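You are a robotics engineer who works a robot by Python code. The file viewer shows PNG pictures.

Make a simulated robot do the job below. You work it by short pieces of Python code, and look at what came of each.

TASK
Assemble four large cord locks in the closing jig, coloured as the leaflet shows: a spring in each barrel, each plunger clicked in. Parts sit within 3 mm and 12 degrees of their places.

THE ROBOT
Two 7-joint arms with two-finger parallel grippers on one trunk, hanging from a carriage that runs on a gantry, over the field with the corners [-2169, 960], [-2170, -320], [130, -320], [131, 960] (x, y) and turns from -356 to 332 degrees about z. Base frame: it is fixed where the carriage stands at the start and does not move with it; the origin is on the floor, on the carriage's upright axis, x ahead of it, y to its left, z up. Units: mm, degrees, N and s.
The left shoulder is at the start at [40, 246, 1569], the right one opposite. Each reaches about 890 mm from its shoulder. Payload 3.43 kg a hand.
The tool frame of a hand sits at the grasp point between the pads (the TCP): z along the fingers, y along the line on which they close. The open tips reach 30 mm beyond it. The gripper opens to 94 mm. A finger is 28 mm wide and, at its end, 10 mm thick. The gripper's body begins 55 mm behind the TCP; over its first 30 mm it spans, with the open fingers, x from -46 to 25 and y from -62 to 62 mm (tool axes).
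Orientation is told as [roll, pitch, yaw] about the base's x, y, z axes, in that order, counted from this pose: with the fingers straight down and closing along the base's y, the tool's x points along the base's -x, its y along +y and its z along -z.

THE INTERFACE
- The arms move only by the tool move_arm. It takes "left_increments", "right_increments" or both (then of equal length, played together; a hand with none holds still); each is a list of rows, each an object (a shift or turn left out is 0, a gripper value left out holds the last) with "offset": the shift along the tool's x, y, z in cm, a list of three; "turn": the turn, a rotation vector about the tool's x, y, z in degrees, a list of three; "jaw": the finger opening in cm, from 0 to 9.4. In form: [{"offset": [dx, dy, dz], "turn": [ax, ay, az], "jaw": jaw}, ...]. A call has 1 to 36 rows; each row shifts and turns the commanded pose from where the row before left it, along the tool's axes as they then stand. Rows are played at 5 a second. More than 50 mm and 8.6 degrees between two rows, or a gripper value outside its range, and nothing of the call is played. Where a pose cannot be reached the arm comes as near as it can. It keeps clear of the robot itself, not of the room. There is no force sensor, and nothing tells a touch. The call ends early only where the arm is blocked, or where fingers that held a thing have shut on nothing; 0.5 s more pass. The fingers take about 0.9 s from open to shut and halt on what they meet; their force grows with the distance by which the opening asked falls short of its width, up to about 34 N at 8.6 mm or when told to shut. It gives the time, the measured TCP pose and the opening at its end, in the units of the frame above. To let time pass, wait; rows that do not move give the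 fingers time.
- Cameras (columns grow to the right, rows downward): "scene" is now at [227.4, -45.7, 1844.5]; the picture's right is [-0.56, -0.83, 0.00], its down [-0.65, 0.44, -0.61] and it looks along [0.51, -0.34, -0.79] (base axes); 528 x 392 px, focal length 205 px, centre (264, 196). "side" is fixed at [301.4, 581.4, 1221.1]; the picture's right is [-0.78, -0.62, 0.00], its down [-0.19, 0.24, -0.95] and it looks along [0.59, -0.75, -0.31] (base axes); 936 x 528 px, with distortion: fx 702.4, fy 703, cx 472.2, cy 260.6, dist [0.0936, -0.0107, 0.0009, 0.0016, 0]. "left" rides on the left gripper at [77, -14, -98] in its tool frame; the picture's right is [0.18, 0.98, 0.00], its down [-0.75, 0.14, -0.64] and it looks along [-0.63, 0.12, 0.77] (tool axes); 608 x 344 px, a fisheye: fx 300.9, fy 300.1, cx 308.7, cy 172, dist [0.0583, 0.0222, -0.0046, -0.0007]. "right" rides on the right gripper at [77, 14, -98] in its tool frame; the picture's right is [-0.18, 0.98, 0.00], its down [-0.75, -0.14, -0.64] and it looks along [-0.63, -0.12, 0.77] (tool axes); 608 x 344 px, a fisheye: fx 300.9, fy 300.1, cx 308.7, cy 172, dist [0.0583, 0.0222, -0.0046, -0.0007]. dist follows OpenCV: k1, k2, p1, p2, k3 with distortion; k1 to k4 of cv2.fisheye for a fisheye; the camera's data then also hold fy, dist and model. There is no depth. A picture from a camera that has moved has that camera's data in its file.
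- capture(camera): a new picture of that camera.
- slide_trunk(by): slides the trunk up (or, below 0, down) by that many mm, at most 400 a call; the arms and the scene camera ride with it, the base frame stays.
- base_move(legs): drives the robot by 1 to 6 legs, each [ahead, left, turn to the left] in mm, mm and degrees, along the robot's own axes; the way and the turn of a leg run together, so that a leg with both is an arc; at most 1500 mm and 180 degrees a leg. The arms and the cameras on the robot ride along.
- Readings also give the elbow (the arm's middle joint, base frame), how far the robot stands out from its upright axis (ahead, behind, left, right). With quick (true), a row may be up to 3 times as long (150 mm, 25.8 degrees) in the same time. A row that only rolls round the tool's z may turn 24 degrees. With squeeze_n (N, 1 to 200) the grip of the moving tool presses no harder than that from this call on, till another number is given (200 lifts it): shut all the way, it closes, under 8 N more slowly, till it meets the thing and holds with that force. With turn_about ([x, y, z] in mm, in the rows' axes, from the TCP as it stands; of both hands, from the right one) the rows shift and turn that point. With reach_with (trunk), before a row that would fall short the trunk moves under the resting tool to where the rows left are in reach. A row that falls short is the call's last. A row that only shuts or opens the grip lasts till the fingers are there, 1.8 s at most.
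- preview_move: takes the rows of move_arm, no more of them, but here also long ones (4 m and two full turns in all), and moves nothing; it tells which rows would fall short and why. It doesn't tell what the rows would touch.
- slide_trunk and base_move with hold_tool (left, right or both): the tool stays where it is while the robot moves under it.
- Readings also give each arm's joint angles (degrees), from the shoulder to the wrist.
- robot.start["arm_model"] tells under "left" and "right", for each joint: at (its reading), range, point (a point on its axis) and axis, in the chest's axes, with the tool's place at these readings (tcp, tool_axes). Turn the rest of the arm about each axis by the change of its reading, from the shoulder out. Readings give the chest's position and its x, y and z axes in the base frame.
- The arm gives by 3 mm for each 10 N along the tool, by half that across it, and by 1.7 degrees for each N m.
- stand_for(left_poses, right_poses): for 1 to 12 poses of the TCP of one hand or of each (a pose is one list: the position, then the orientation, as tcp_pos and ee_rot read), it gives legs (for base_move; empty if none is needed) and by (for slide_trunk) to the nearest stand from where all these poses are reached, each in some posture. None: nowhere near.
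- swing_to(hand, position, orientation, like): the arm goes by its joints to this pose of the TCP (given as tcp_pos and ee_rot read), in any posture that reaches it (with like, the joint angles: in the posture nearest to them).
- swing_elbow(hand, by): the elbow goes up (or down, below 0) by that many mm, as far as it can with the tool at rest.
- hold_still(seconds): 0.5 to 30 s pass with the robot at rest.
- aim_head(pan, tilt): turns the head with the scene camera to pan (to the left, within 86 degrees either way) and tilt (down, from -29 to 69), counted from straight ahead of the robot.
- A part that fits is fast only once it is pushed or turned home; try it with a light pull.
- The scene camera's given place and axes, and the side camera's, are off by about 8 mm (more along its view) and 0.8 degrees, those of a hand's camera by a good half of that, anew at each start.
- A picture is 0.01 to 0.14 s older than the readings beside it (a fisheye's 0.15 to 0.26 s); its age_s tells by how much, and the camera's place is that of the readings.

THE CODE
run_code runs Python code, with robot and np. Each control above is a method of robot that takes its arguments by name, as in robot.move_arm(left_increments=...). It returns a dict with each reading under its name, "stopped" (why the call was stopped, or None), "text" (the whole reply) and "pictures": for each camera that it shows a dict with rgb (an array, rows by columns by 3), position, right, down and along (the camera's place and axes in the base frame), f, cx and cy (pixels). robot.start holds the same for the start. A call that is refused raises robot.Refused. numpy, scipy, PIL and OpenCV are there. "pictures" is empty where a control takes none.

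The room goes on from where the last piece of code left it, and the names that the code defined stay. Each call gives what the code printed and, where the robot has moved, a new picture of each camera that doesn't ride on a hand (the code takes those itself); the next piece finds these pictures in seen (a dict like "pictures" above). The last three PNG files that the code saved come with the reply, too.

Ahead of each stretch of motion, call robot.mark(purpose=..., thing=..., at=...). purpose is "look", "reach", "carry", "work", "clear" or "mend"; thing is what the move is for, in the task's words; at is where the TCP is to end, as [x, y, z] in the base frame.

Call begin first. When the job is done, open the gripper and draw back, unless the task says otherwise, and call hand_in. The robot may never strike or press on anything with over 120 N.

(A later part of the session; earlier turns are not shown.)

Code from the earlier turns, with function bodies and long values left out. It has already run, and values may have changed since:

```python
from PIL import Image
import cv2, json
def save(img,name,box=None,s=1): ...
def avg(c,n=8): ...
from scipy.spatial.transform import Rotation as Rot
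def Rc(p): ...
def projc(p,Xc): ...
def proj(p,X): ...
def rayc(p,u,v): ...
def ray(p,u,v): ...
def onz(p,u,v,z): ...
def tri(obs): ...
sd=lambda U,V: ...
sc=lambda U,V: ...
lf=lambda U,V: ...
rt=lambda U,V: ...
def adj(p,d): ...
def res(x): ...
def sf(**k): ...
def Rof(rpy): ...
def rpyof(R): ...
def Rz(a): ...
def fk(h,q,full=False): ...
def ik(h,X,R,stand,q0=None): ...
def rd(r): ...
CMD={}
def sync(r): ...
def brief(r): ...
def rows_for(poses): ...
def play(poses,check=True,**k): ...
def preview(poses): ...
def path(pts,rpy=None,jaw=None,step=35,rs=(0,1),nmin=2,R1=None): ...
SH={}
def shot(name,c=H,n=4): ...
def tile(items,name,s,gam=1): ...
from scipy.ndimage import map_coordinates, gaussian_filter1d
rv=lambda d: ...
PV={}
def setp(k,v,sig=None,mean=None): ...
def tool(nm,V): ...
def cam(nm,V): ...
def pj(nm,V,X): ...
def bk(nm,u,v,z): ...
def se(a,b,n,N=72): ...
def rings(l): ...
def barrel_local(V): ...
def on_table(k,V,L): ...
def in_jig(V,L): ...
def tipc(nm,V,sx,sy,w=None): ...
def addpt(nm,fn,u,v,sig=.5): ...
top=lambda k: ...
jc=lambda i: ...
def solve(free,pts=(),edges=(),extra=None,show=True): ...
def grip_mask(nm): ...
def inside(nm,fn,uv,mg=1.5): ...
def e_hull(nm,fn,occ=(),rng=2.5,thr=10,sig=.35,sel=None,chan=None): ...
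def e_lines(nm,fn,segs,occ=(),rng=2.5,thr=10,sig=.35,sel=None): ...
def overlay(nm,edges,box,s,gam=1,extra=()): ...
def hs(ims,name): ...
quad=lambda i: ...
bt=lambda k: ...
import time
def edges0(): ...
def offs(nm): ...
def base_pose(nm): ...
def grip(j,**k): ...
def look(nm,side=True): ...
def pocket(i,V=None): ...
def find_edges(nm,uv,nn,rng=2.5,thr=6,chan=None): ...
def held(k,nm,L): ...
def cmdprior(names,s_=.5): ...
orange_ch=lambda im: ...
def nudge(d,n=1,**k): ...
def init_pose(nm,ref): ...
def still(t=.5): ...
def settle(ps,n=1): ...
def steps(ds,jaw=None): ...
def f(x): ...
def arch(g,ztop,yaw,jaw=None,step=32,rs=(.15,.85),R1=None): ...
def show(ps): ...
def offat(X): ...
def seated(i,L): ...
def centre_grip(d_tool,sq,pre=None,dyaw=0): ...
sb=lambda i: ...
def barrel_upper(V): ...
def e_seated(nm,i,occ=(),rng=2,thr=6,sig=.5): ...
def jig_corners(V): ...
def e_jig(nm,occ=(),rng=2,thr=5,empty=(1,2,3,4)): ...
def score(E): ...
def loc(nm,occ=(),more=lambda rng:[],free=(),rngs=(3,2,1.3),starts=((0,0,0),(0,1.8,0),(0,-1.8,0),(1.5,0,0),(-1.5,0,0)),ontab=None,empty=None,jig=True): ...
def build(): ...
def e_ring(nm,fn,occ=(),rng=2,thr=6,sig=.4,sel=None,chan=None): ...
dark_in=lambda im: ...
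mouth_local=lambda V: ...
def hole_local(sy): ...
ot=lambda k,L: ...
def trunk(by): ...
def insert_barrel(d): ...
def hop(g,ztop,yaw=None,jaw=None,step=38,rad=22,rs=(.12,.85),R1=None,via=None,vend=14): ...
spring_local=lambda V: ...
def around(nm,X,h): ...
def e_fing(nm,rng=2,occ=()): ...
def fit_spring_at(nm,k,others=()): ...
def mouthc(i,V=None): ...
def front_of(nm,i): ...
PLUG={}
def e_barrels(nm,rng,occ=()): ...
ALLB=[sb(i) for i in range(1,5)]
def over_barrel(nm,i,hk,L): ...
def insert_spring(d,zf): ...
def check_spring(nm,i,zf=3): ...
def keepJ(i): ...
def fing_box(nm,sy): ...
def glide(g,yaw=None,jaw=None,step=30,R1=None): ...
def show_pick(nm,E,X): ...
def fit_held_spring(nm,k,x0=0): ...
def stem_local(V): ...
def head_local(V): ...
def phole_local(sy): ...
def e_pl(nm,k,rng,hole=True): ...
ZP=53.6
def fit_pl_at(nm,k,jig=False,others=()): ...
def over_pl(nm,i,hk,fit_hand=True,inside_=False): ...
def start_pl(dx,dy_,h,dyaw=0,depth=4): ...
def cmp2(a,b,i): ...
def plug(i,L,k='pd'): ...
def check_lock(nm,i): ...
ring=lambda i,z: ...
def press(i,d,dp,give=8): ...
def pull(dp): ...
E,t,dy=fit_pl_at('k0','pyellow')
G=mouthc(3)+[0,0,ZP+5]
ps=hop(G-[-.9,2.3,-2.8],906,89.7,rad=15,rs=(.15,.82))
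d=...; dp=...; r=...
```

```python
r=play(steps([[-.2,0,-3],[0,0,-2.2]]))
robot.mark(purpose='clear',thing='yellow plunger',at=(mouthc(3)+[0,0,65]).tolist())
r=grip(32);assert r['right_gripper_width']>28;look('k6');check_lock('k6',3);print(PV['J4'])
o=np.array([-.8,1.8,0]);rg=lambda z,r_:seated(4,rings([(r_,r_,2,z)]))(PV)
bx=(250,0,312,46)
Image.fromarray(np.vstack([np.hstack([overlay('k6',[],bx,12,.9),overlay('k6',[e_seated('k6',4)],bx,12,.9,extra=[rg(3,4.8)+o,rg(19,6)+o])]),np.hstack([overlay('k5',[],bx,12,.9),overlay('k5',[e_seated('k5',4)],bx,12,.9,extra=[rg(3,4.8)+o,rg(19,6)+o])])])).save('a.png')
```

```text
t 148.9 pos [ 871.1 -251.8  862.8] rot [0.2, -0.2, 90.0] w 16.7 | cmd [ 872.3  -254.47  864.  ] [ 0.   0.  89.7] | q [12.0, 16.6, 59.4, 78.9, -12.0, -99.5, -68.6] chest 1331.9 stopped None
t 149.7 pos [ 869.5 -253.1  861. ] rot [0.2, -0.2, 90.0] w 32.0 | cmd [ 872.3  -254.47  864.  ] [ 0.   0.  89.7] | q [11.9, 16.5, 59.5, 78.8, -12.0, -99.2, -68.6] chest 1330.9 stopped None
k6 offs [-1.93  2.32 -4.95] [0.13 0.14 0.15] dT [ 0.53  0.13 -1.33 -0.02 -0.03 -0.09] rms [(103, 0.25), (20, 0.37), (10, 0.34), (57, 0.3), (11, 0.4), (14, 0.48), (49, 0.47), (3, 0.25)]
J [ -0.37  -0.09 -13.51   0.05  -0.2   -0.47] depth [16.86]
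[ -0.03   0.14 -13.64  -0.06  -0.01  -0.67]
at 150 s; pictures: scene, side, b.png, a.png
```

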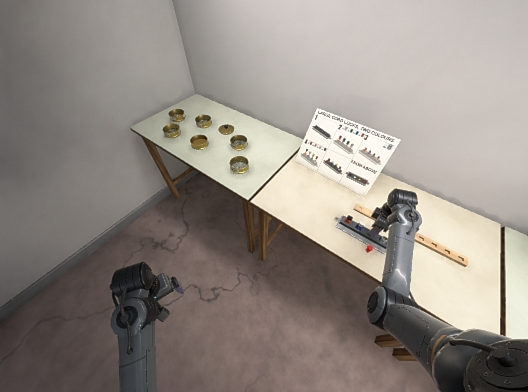

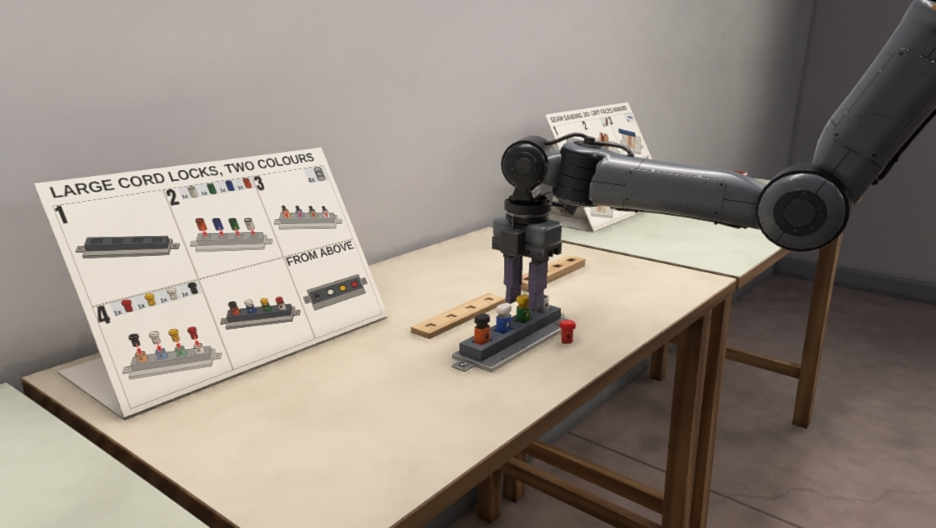

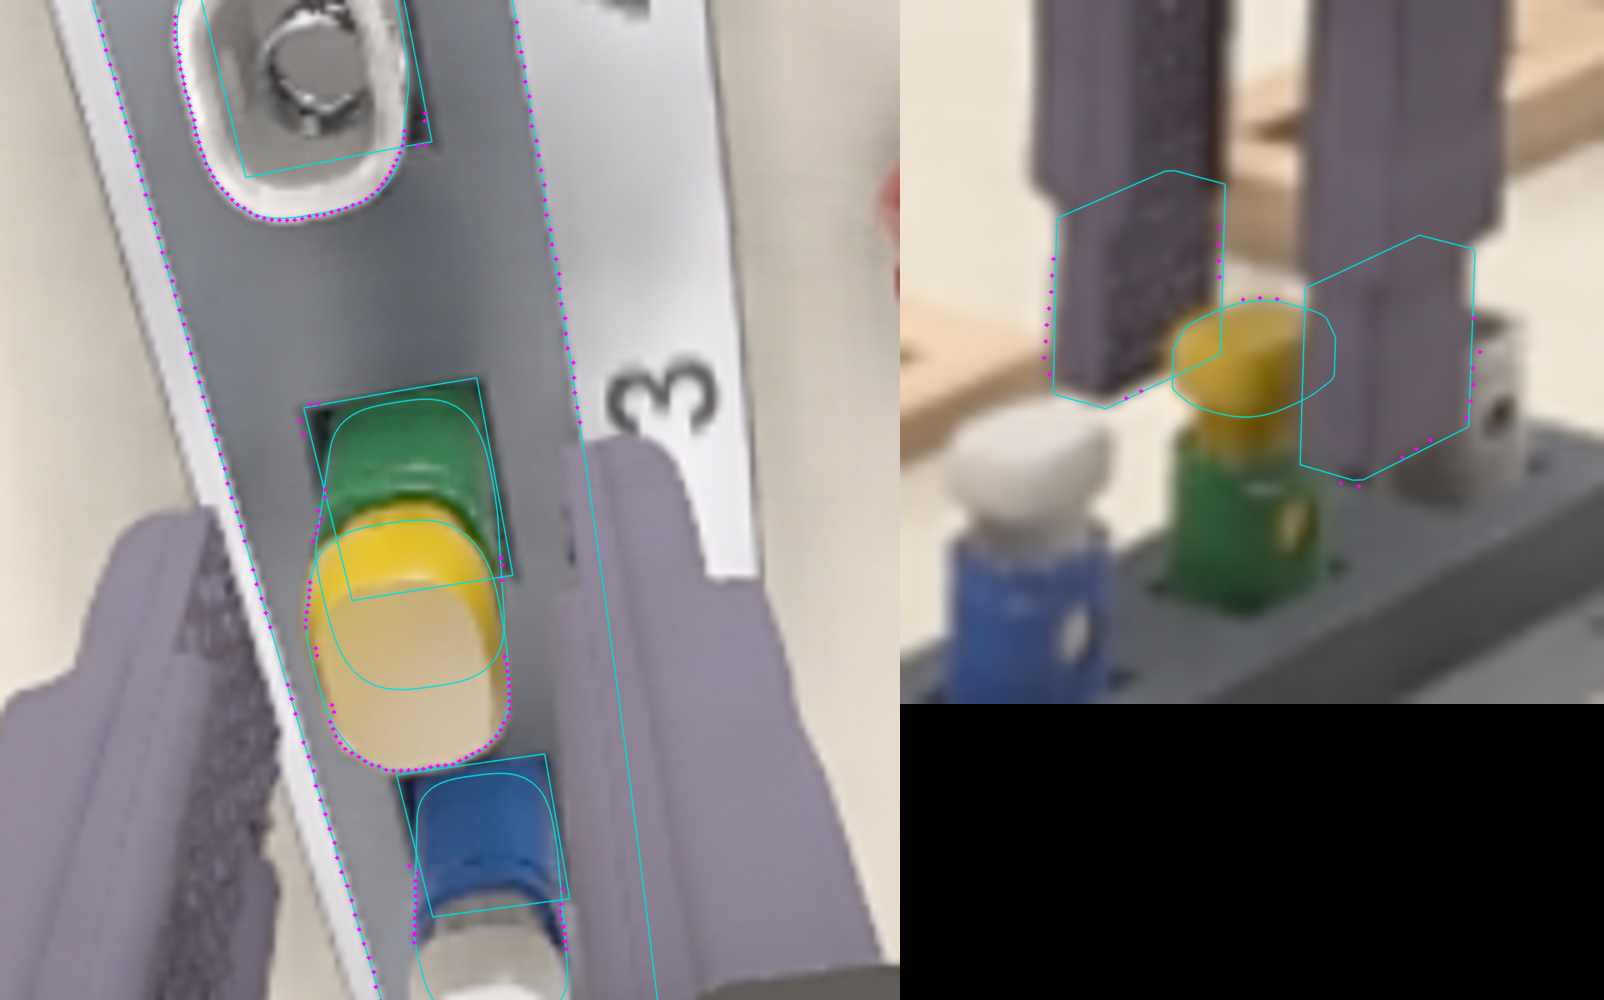

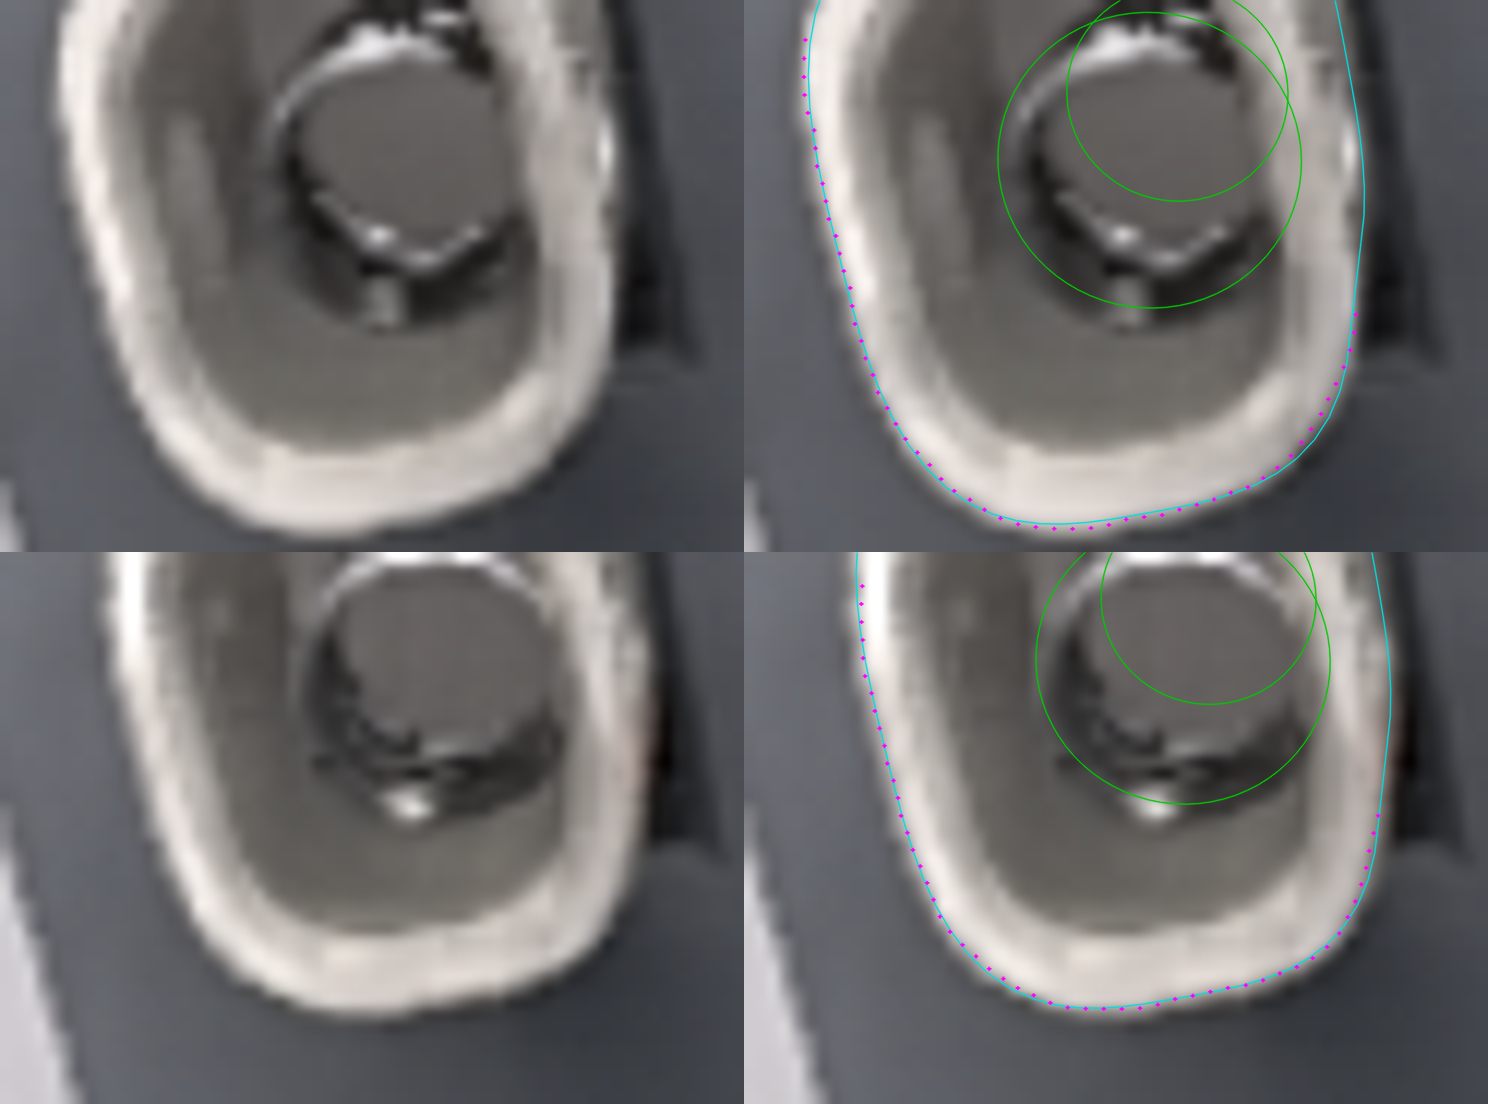

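```python
def rect_view(nm,i,z,half=(11,14),s=22,gam=.8,gain=1):
    xs=np.arange(-half[0],half[0],1/s)+.5/s;ys=np.arange(-half[1],half[1],1/s)+.5/s
    gx,gy=np.meshgrid(-xs,ys);c=pocket(i)
    X=np.c_[c[0]+gx.ravel(),c[1]+gy.ravel(),np.full(gx.size,c[2]-13.6+z)];uv=pj(nm,PV,X)-.5
    im=np.stack([map_coordinates(SH[nm]['img'][...,k],[uv[:,1],uv[:,0]],order=3,cval=0) for k in range(3)],-1).reshape(*gx.shape,3)
    im=np.ascontiguousarray((255*np.clip(gain*im/255,0,1)**gam).astype(np.uint8))
    for y in range(-half[1],half[1]+1):
        v=int((y+half[1])*s);cv2.line(im,(0,v),(14 if y%3==0 else 6,v),(0,255,255),1);cv2.circle(im,(half[0]*s,v),2 if y%3==0 else 1,(255,0,255) if y else (0,255,0),-1)
    for x in range(-half[0],half[0]+1): cv2.circle(im,(int((x+half[0])*s),half[1]*s),2 if x%3==0 else 1,(255,0,255),-1)
    cv2.putText(im,f'{nm} z{z}',(20,18),0,.6,(255,255,0),1);return im
Image.fromarray(np.vstack([np.hstack([rect_view(n,4,z,gain=g) for n in ['k6','k4','h5']]) for z,g in [(35.5,1),(18.4,1.7)]])).save('a.png')
Image.fromarray(np.vstack([np.hstack([rect_view(n,i,z,gain=g) for n,i in [('g3',4),('f2',3),('e4' if 'Te4' in PV else 'e3',2)]]) for z,g in [(35,1.2),(2.5,1.7)]])).save('b.png')
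Image.fromarray(np.vstack([np.hstack([rect_view(n,i,z,gain=g,gam=.6) for n,i in [('e5',1),('i6',2),('j5',3)]]) for z,g in [(35.5,1),(18.4,1.7)]])).save('c.png')
```

```text
at 150 s; pictures: a.png, b.png, c.png
```

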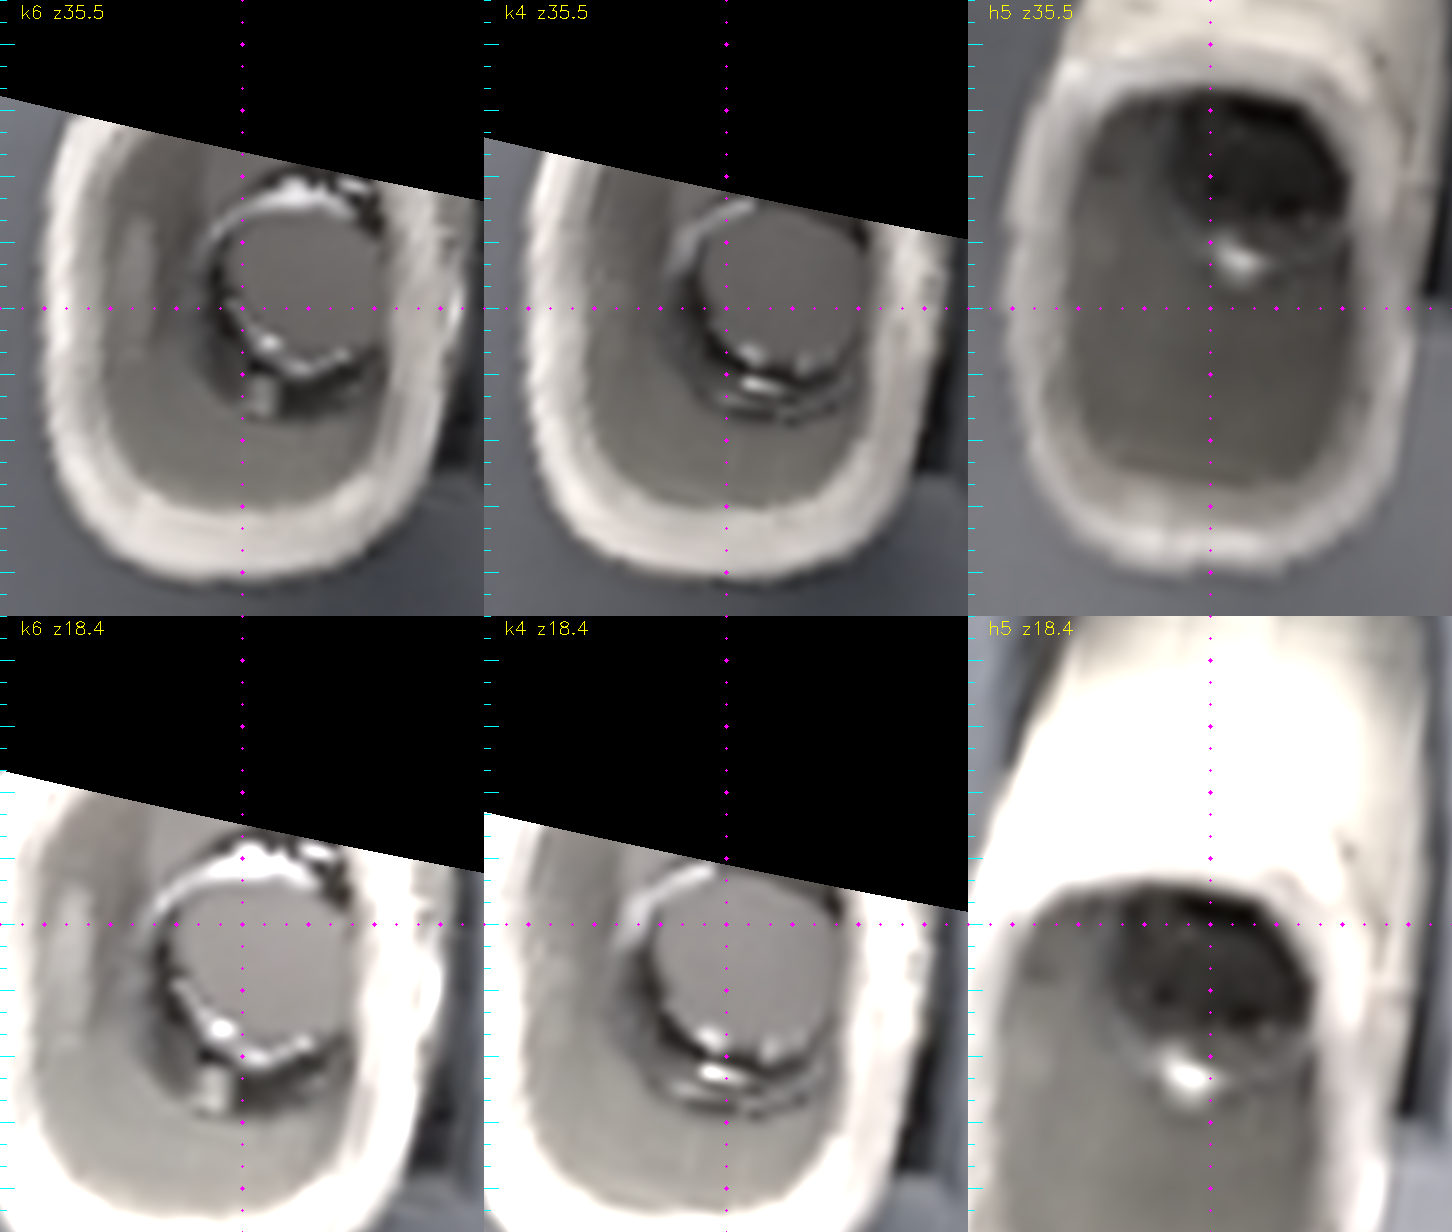

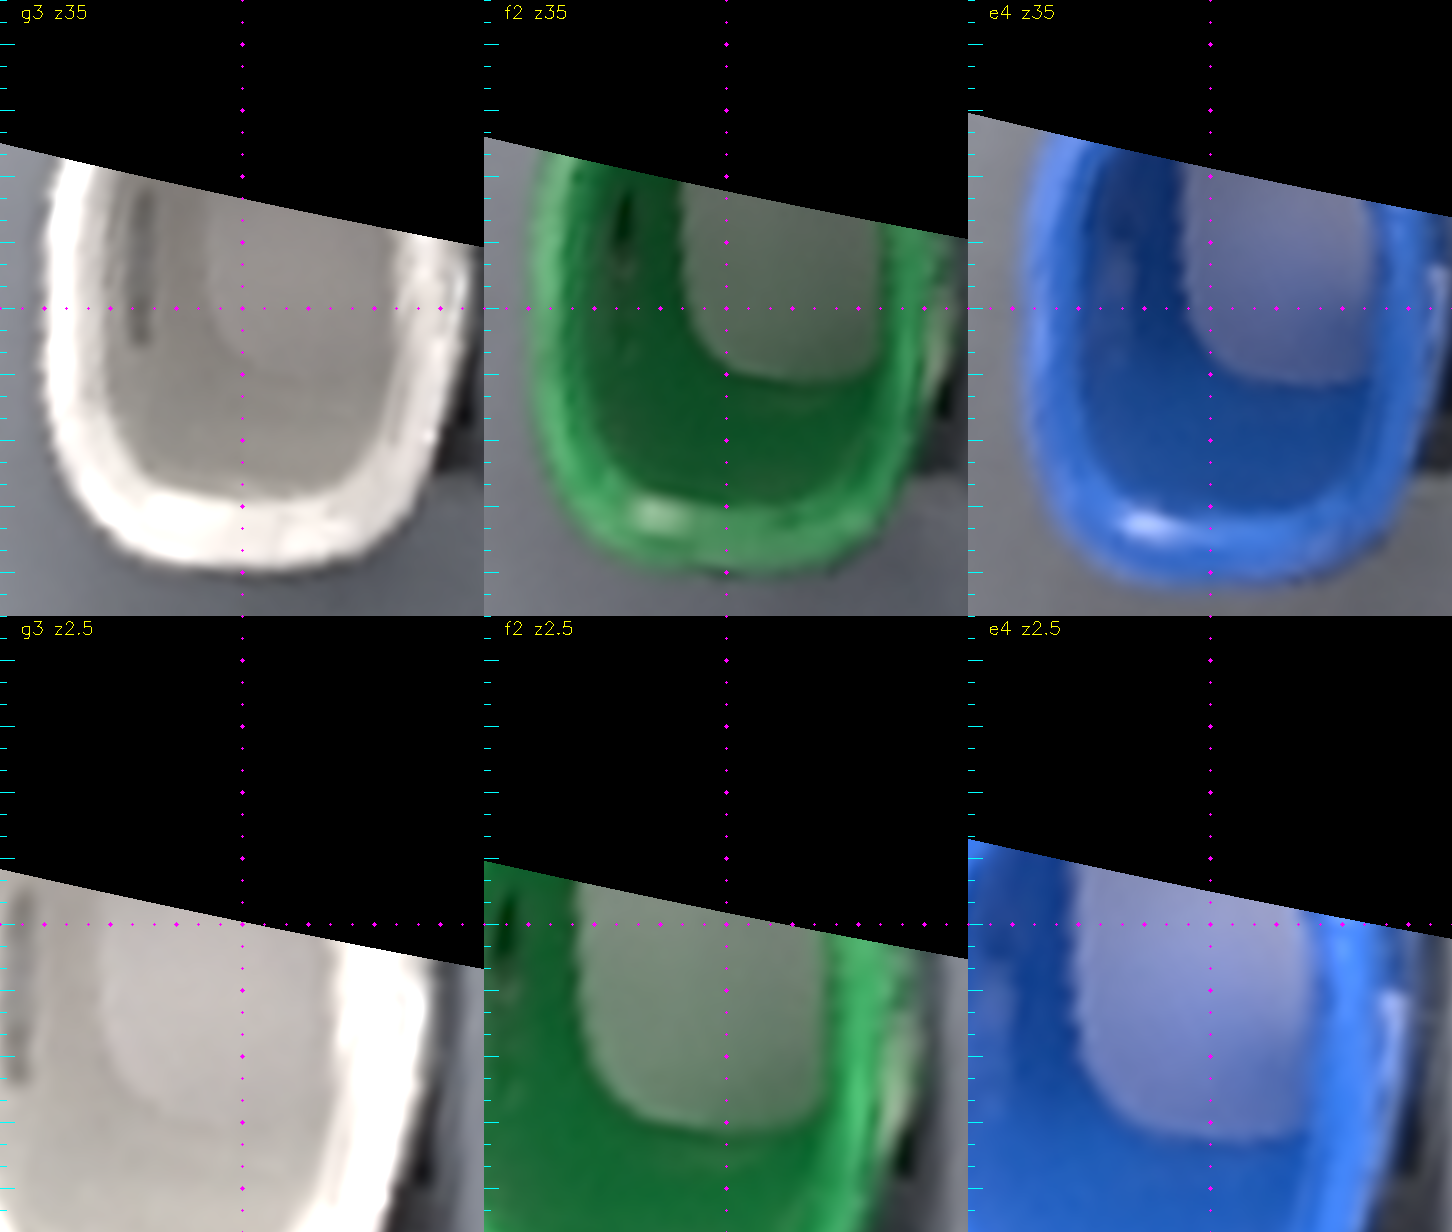

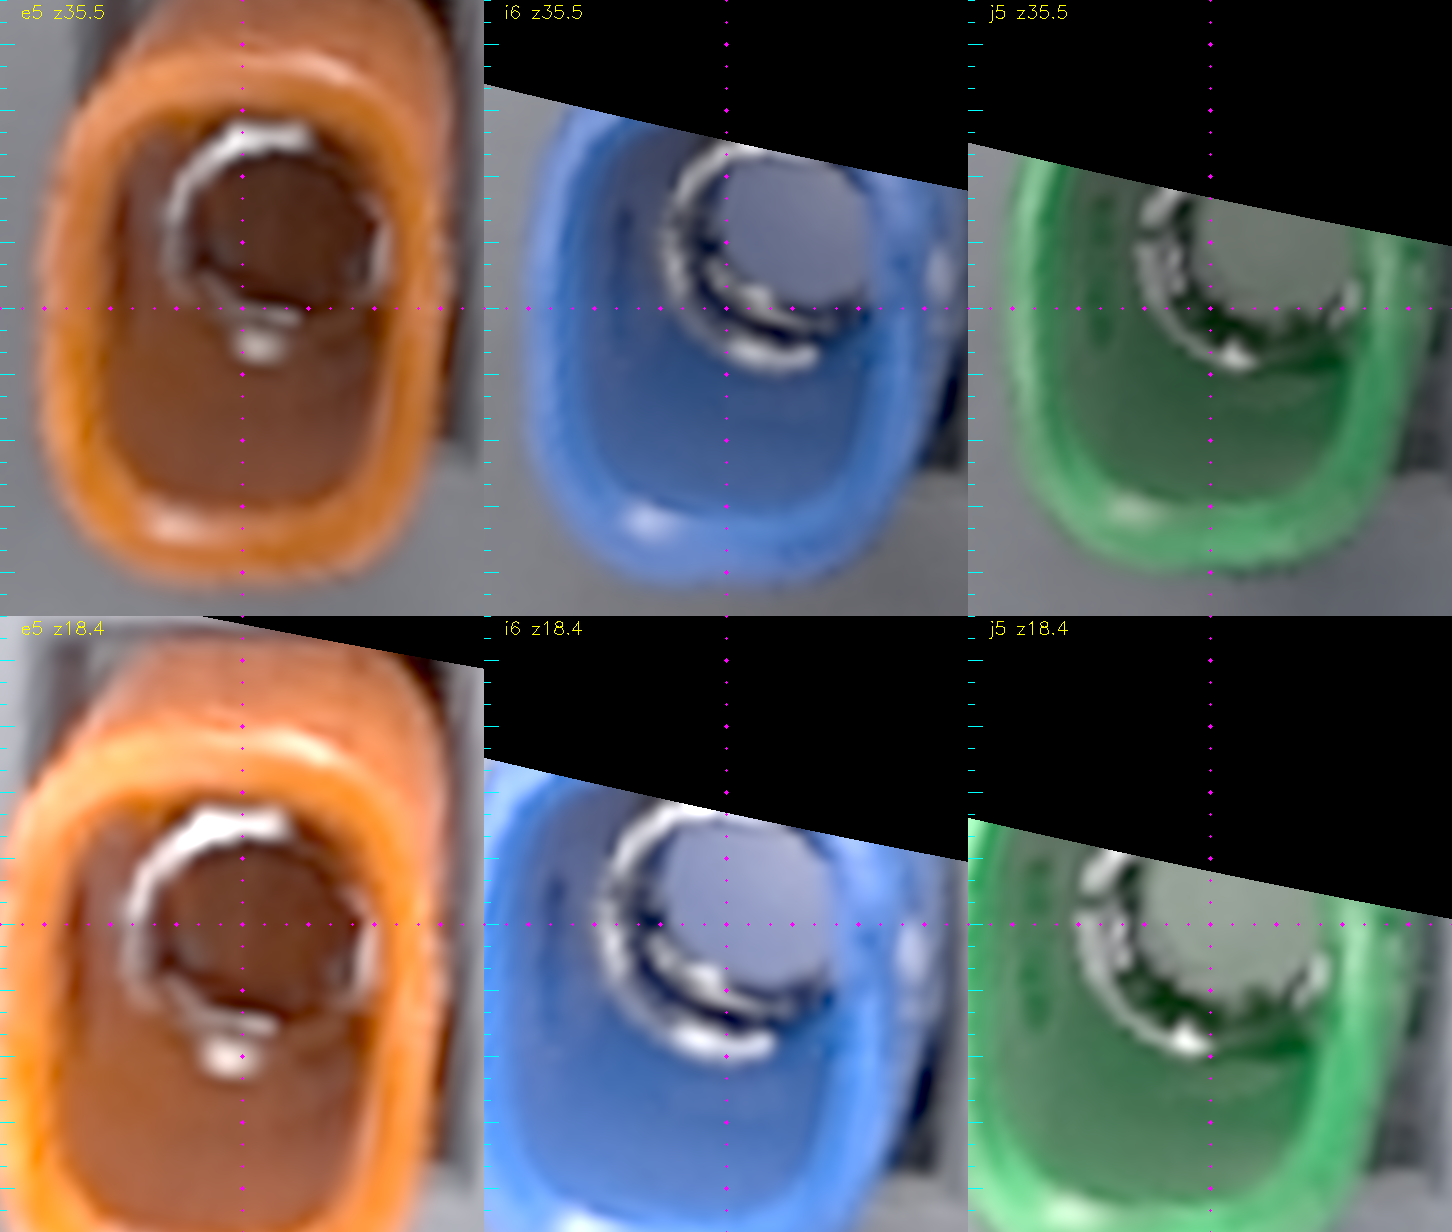

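```python
G=mouthc(4)+[0,4,21]
robot.mark(purpose='mend',thing='spring in the white barrel',at=G.tolist())
g=G-[-1.8,2.5,-3.8];c=CMD['X']
r=play(settle(path([[g[0],(c[1]+g[1])/2,c[2]],g],step=18),2));look('m0')
E=loc('m0',ALLB+list(PLUG.values()),lambda rng:e_barrels('m0',rng)+e_fing('m0',rng,list(PLUG.values())+ALLB),['J4'])
X,R=tool('m0',PV);t=R.T@(mouthc(4)-X);print(t,PV['J4'])
hs([overlay('m0',E,(220,0,400,200),4,.8),overlay('m0',[],(262,75,342,175),8,.7)],'a.png')
def tiltR(tx,ty,yaw=89.7):
    up=np.array([np.tan(np.radians(tx)),np.tan(np.radians(ty)),1]);up/=np.linalg.norm(up);ax=np.cross([0,0,1],up);n=np.linalg.norm(ax)
    return (Rot.from_rotvec(ax/n*np.arcsin(n)).as_matrix() if n>1e-9 else np.eye(3))@Rof([0,0,yaw])
piv_t=np.array([t[0],0,t[2]+28]);PIV=CMD['X']+[0,0,30]+CMD['R']@piv_t
def tilt_path(a,b,dstep=4):
    n=max(1,int(np.ceil(np.hypot(b[0]-a[0],b[1]-a[1])/dstep)));ps=[]
    for i in range(1,n+1):
        R=tiltR(*(np.array(a)+(np.array(b)-a)*i/n));ps.append((PIV-R@piv_t,R,None))
    return ps
preview([(CMD['X']+[0,0,30],CMD['R'],None)]+tilt_path((0,0),(0,-12),8)+tilt_path((0,-12),(32,-12),4)+tilt_path((32,-12),(0,-22),8)+tilt_path((0,-22),(-28,-22),8))
```

```text
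t 151.0 pos [ 871.2 -297.2  848.9] rot [0.2, -0.3, 90.0] w 32.0 | cmd [ 872.81 -300.83  850.36] [ 0.   0.  89.7] | q [9.6, 16.2, 65.3, 78.9, -13.8, -97.8, -72.3] chest 1331.0 stopped None
m0 offs [-1.93  3.17 -3.02] [0.16 0.21 0.29] dT [-0.11 -1.44 -0.44 -0.12  0.08  0.  ] rms [(94, 0.33), (24, 0.6), (67, 0.4), (12, 0.31), (10, 0.48)]
[ 5.16 -0.36 21.98] [  0.17  -0.21 -13.87   0.06  -0.09  -1.19]
every row is in reach
at 151 s; pictures: scene, side, a.png
```

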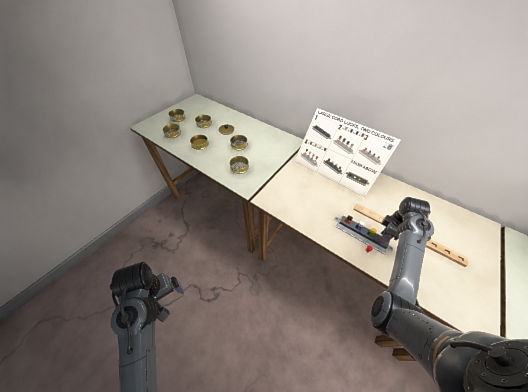

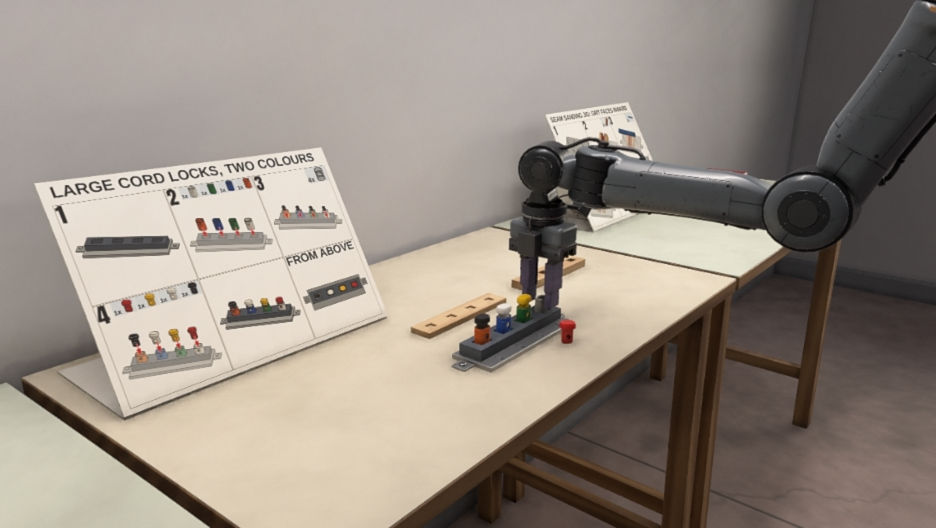

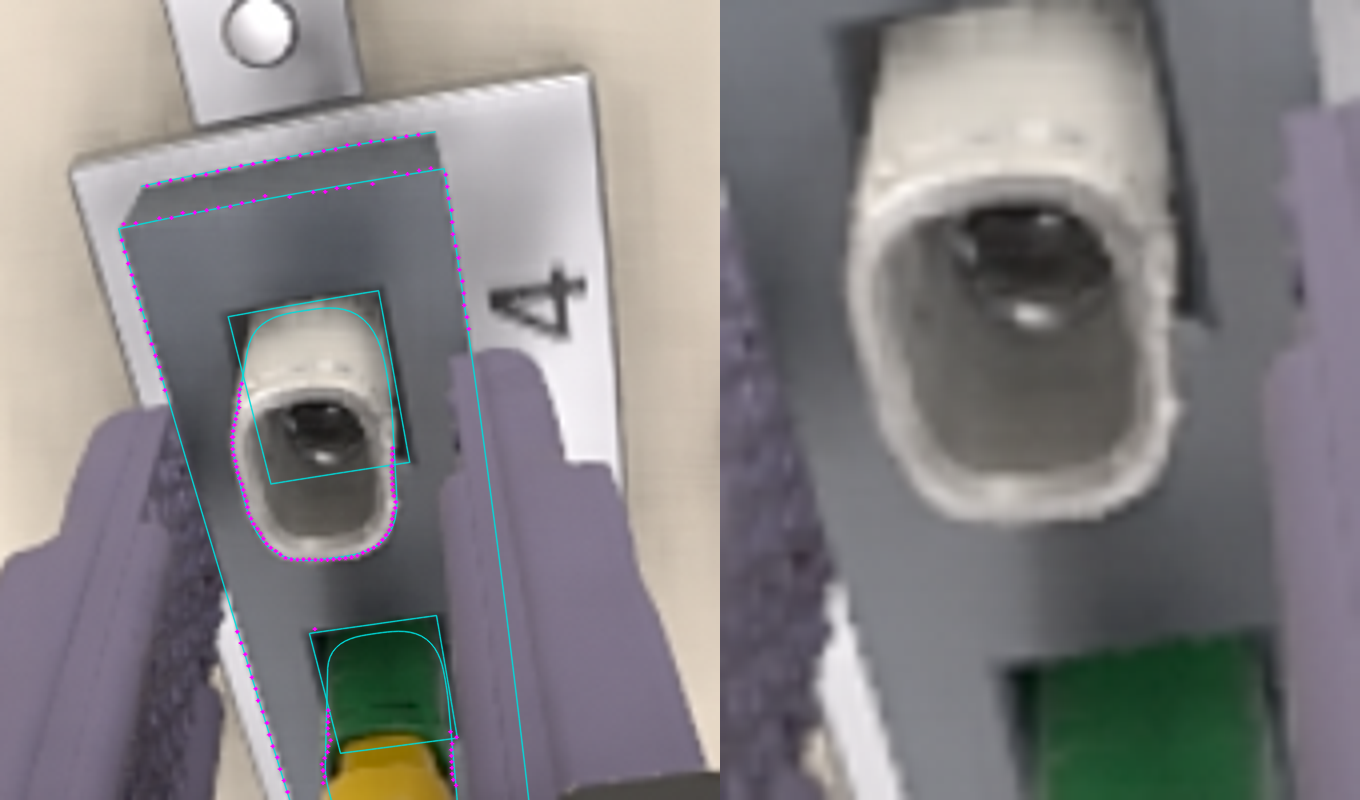

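```python
r=grip(0,squeeze_n=20);assert 15<r['right_gripper_width']<19
r=play(settle(steps([[0,0,3],[0,0,6],[0,0,9],[0,0,8],[0,0,4]])));shot('m1')
PIV=CMD['X']+CMD['R']@piv_t
r=play(settle(tilt_path((0,0),(14,-12),3.5),2));shot('m2');TL=(14,-12)
def strip(names,name='a.png'):
    ims=[]
    for n in names:
        bx=(274,92,322,144);im=SH[n]['img'][bx[1]:bx[3],bx[0]:bx[2]];ref=np.median(im[28:38,14:26]);im=np.clip(im/ref*170,0,255).astype(np.uint8)
        im=np.array(Image.fromarray(im).resize((48*10,52*10),Image.BICUBIC))
        for k in range(0,520,40): cv2.circle(im,(260,k),1,(255,0,255),-1);cv2.circle(im,(k,160),1,(255,0,255),-1)
        cv2.putText(im,n,(10,20),0,.7,(255,0,0),2);ims.append(im)
    hs(ims,name)
strip(['m0','m1','m2'])
```

```text
t 152.3 pos [ 871.3 -297.3  848.9] rot [0.1, -0.2, 90.0] w 17.4 | cmd [ 872.81 -300.83  850.36] [ 0.   0.  89.7] | q [9.6, 16.2, 65.2, 78.9, -13.8, -97.8, -72.3] chest 1331.0 stopped None
t 153.6 pos [ 870.1 -298.6  876.3] rot [0.1, -0.2, 90.0] w 17.4 | cmd [ 872.81 -300.83  880.36] [ 0.   0.  89.7] | q [10.6, 16.3, 66.1, 82.8, -14.3, -102.3, -72.8] chest 1331.0 stopped None
t 155.4 pos [ 881.4 -305.9  876.3] rot [14.0, -11.5, 88.5] w 17.4 | cmd [ 884.78 -311.03  878.91] [ 14.06 -11.58  88.27] | q [20.4, 23.8, 77.8, 67.0, -14.7, -110.3, -81.7] chest 1331.0 stopped None
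at 155 s; pictures: scene, side, a.png
```

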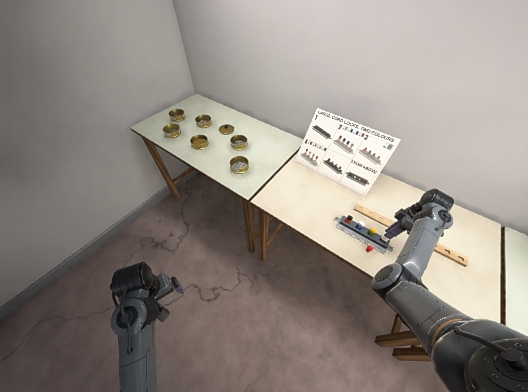

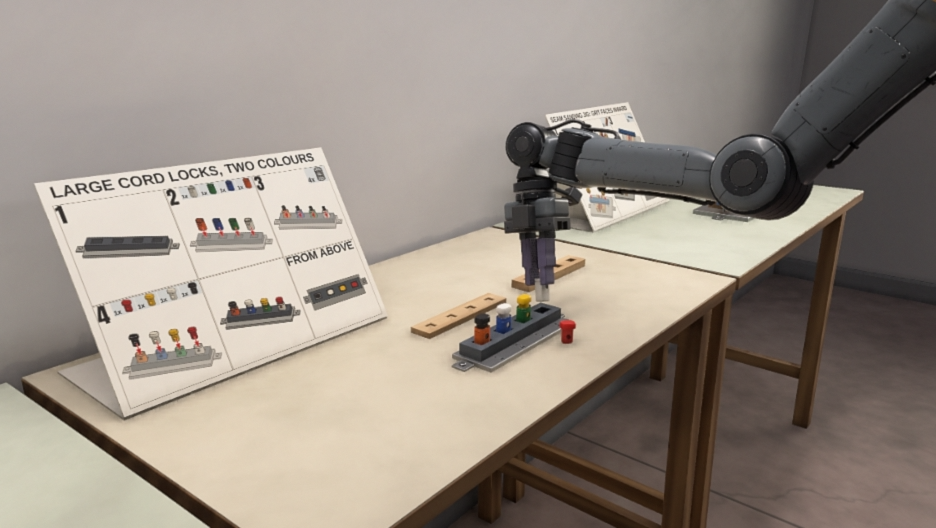

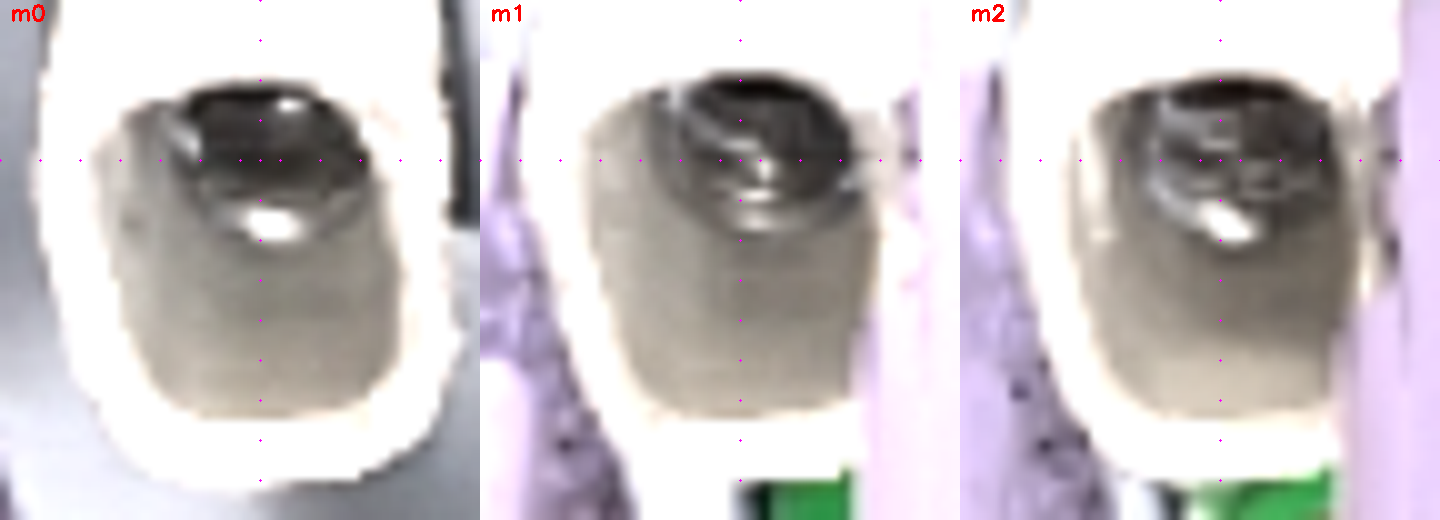

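```python
print(TL,PIV,piv_t)
print(CMD)
strip(['m1','m2'])
```

```text
(14, -12) [ 872.79 -305.99  830.37] [ 5.16  0.   49.98]
{'X': array([ 884.78, -311.03,  878.91]), 'R': array([[-0.03, -0.97, -0.24],
       [-0.98, -0.02,  0.2 ],
       [-0.2 ,  0.24, -0.95]]), 'jaw': 94}
at 155 s; pictures: a.png
```

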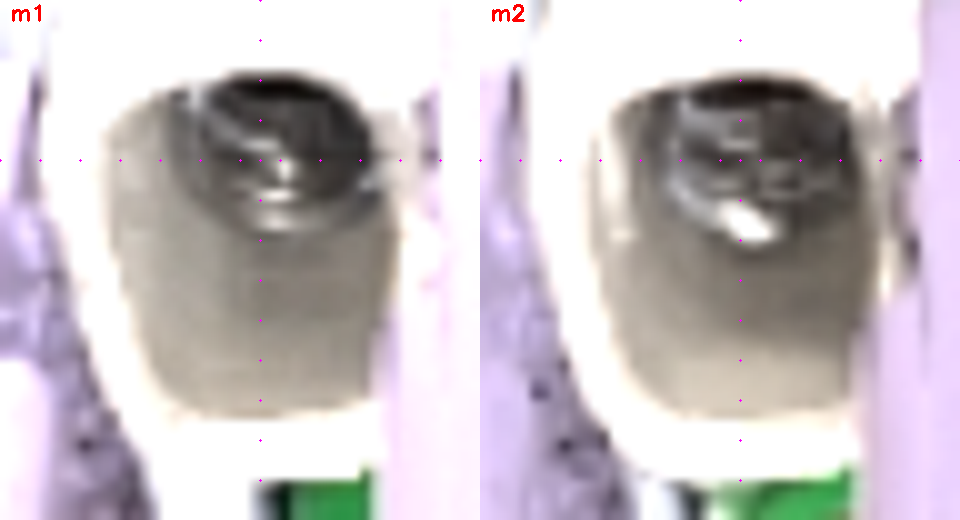

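```python
ps=tilt_path(TL,(21,-13),3.5)
robot.mark(purpose='mend',thing='spring in the white barrel',at=[float(v) for v in ps[-1][0]])
r=play(settle(ps,2));TL=(21,-13);time.sleep(.3);shot('m3');strip(['m1','m2','m3'])
```

```text
t 156.4 pos [ 887.6 -308.3  876.2] rot [21.2, -12.1, 87.6] w 17.4 | cmd [ 890.52 -311.48  877.07] [ 21.06 -12.06  87.45] | q [22.1, 29.5, 77.4, 56.7, -13.5, -112.9, -81.7] chest 1331.0 stopped None
at 156 s; pictures: scene, side, a.png
```

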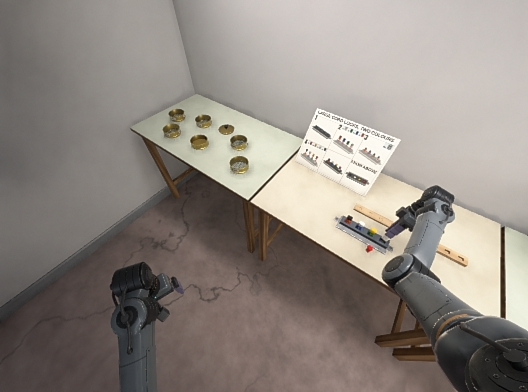

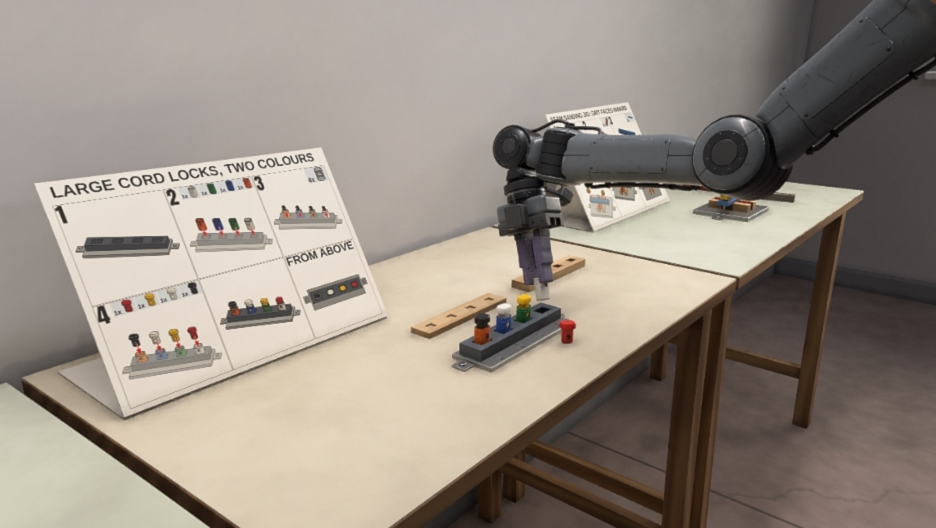

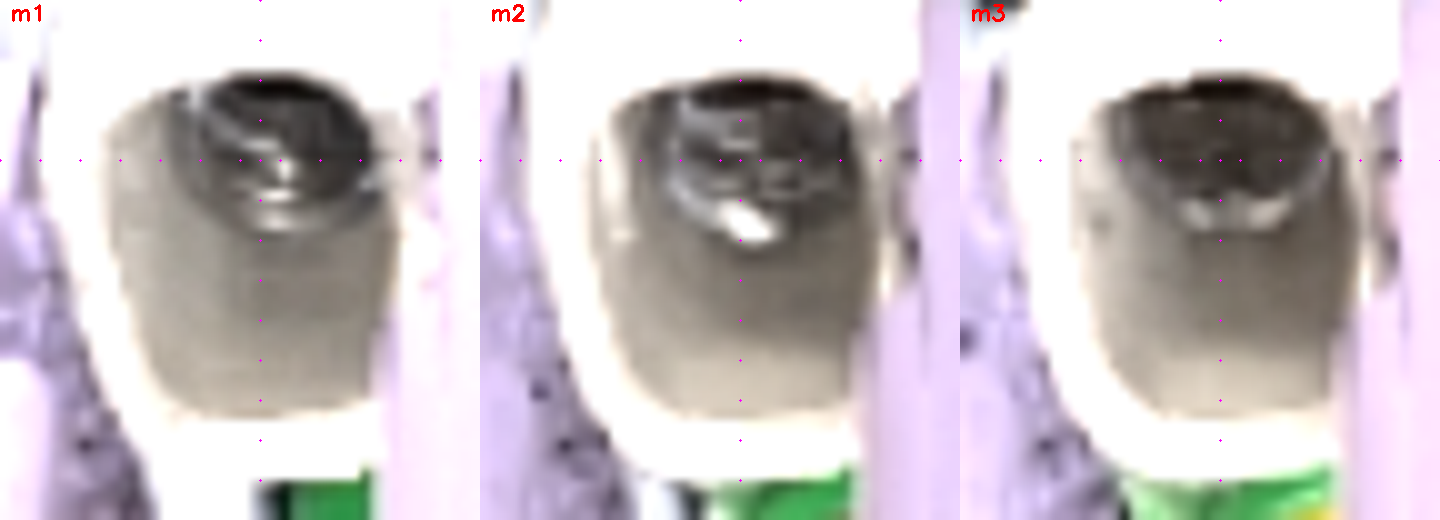

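```python
ps=tilt_path(TL,(-21,-14.5),5.5)
print(preview(ps))
```

```text
every row is in reach
None
at 156 s; pictures: scene, side
```

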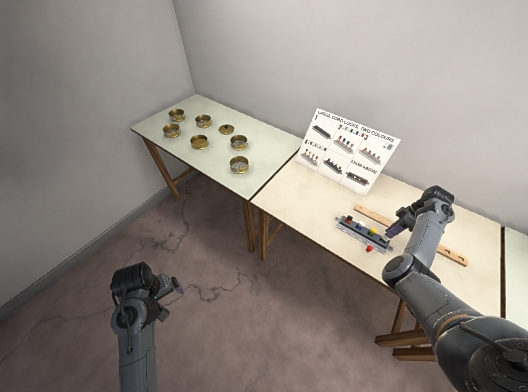

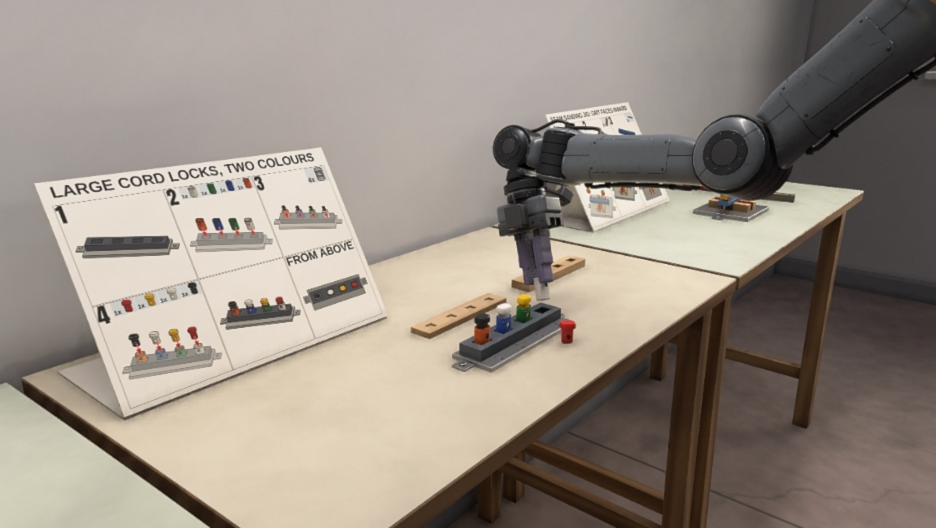

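```python
ps=tilt_path(TL,(-20,-15.5),5.2)
robot.mark(purpose='mend',thing='spring in the white barrel',at=[float(v) for v in ps[-1][0]])
r=play(settle(ps,2));TL=(-20,-15.5);time.sleep(.3);shot('m4');strip(['m1','m3','m4'])
```

```text
t 158.8 pos [ 852.9 -310.4  874.6] rot [-20.1, -14.8, 92.2] w 17.4 | cmd [ 856.04 -313.61  877.13] [-19.93 -14.71  92.3 ] | q [18.9, 0.4, 87.7, 98.3, -21.1, -85.1, -88.0] chest 1331.0 stopped None
at 159 s; pictures: scene, side, a.png
```

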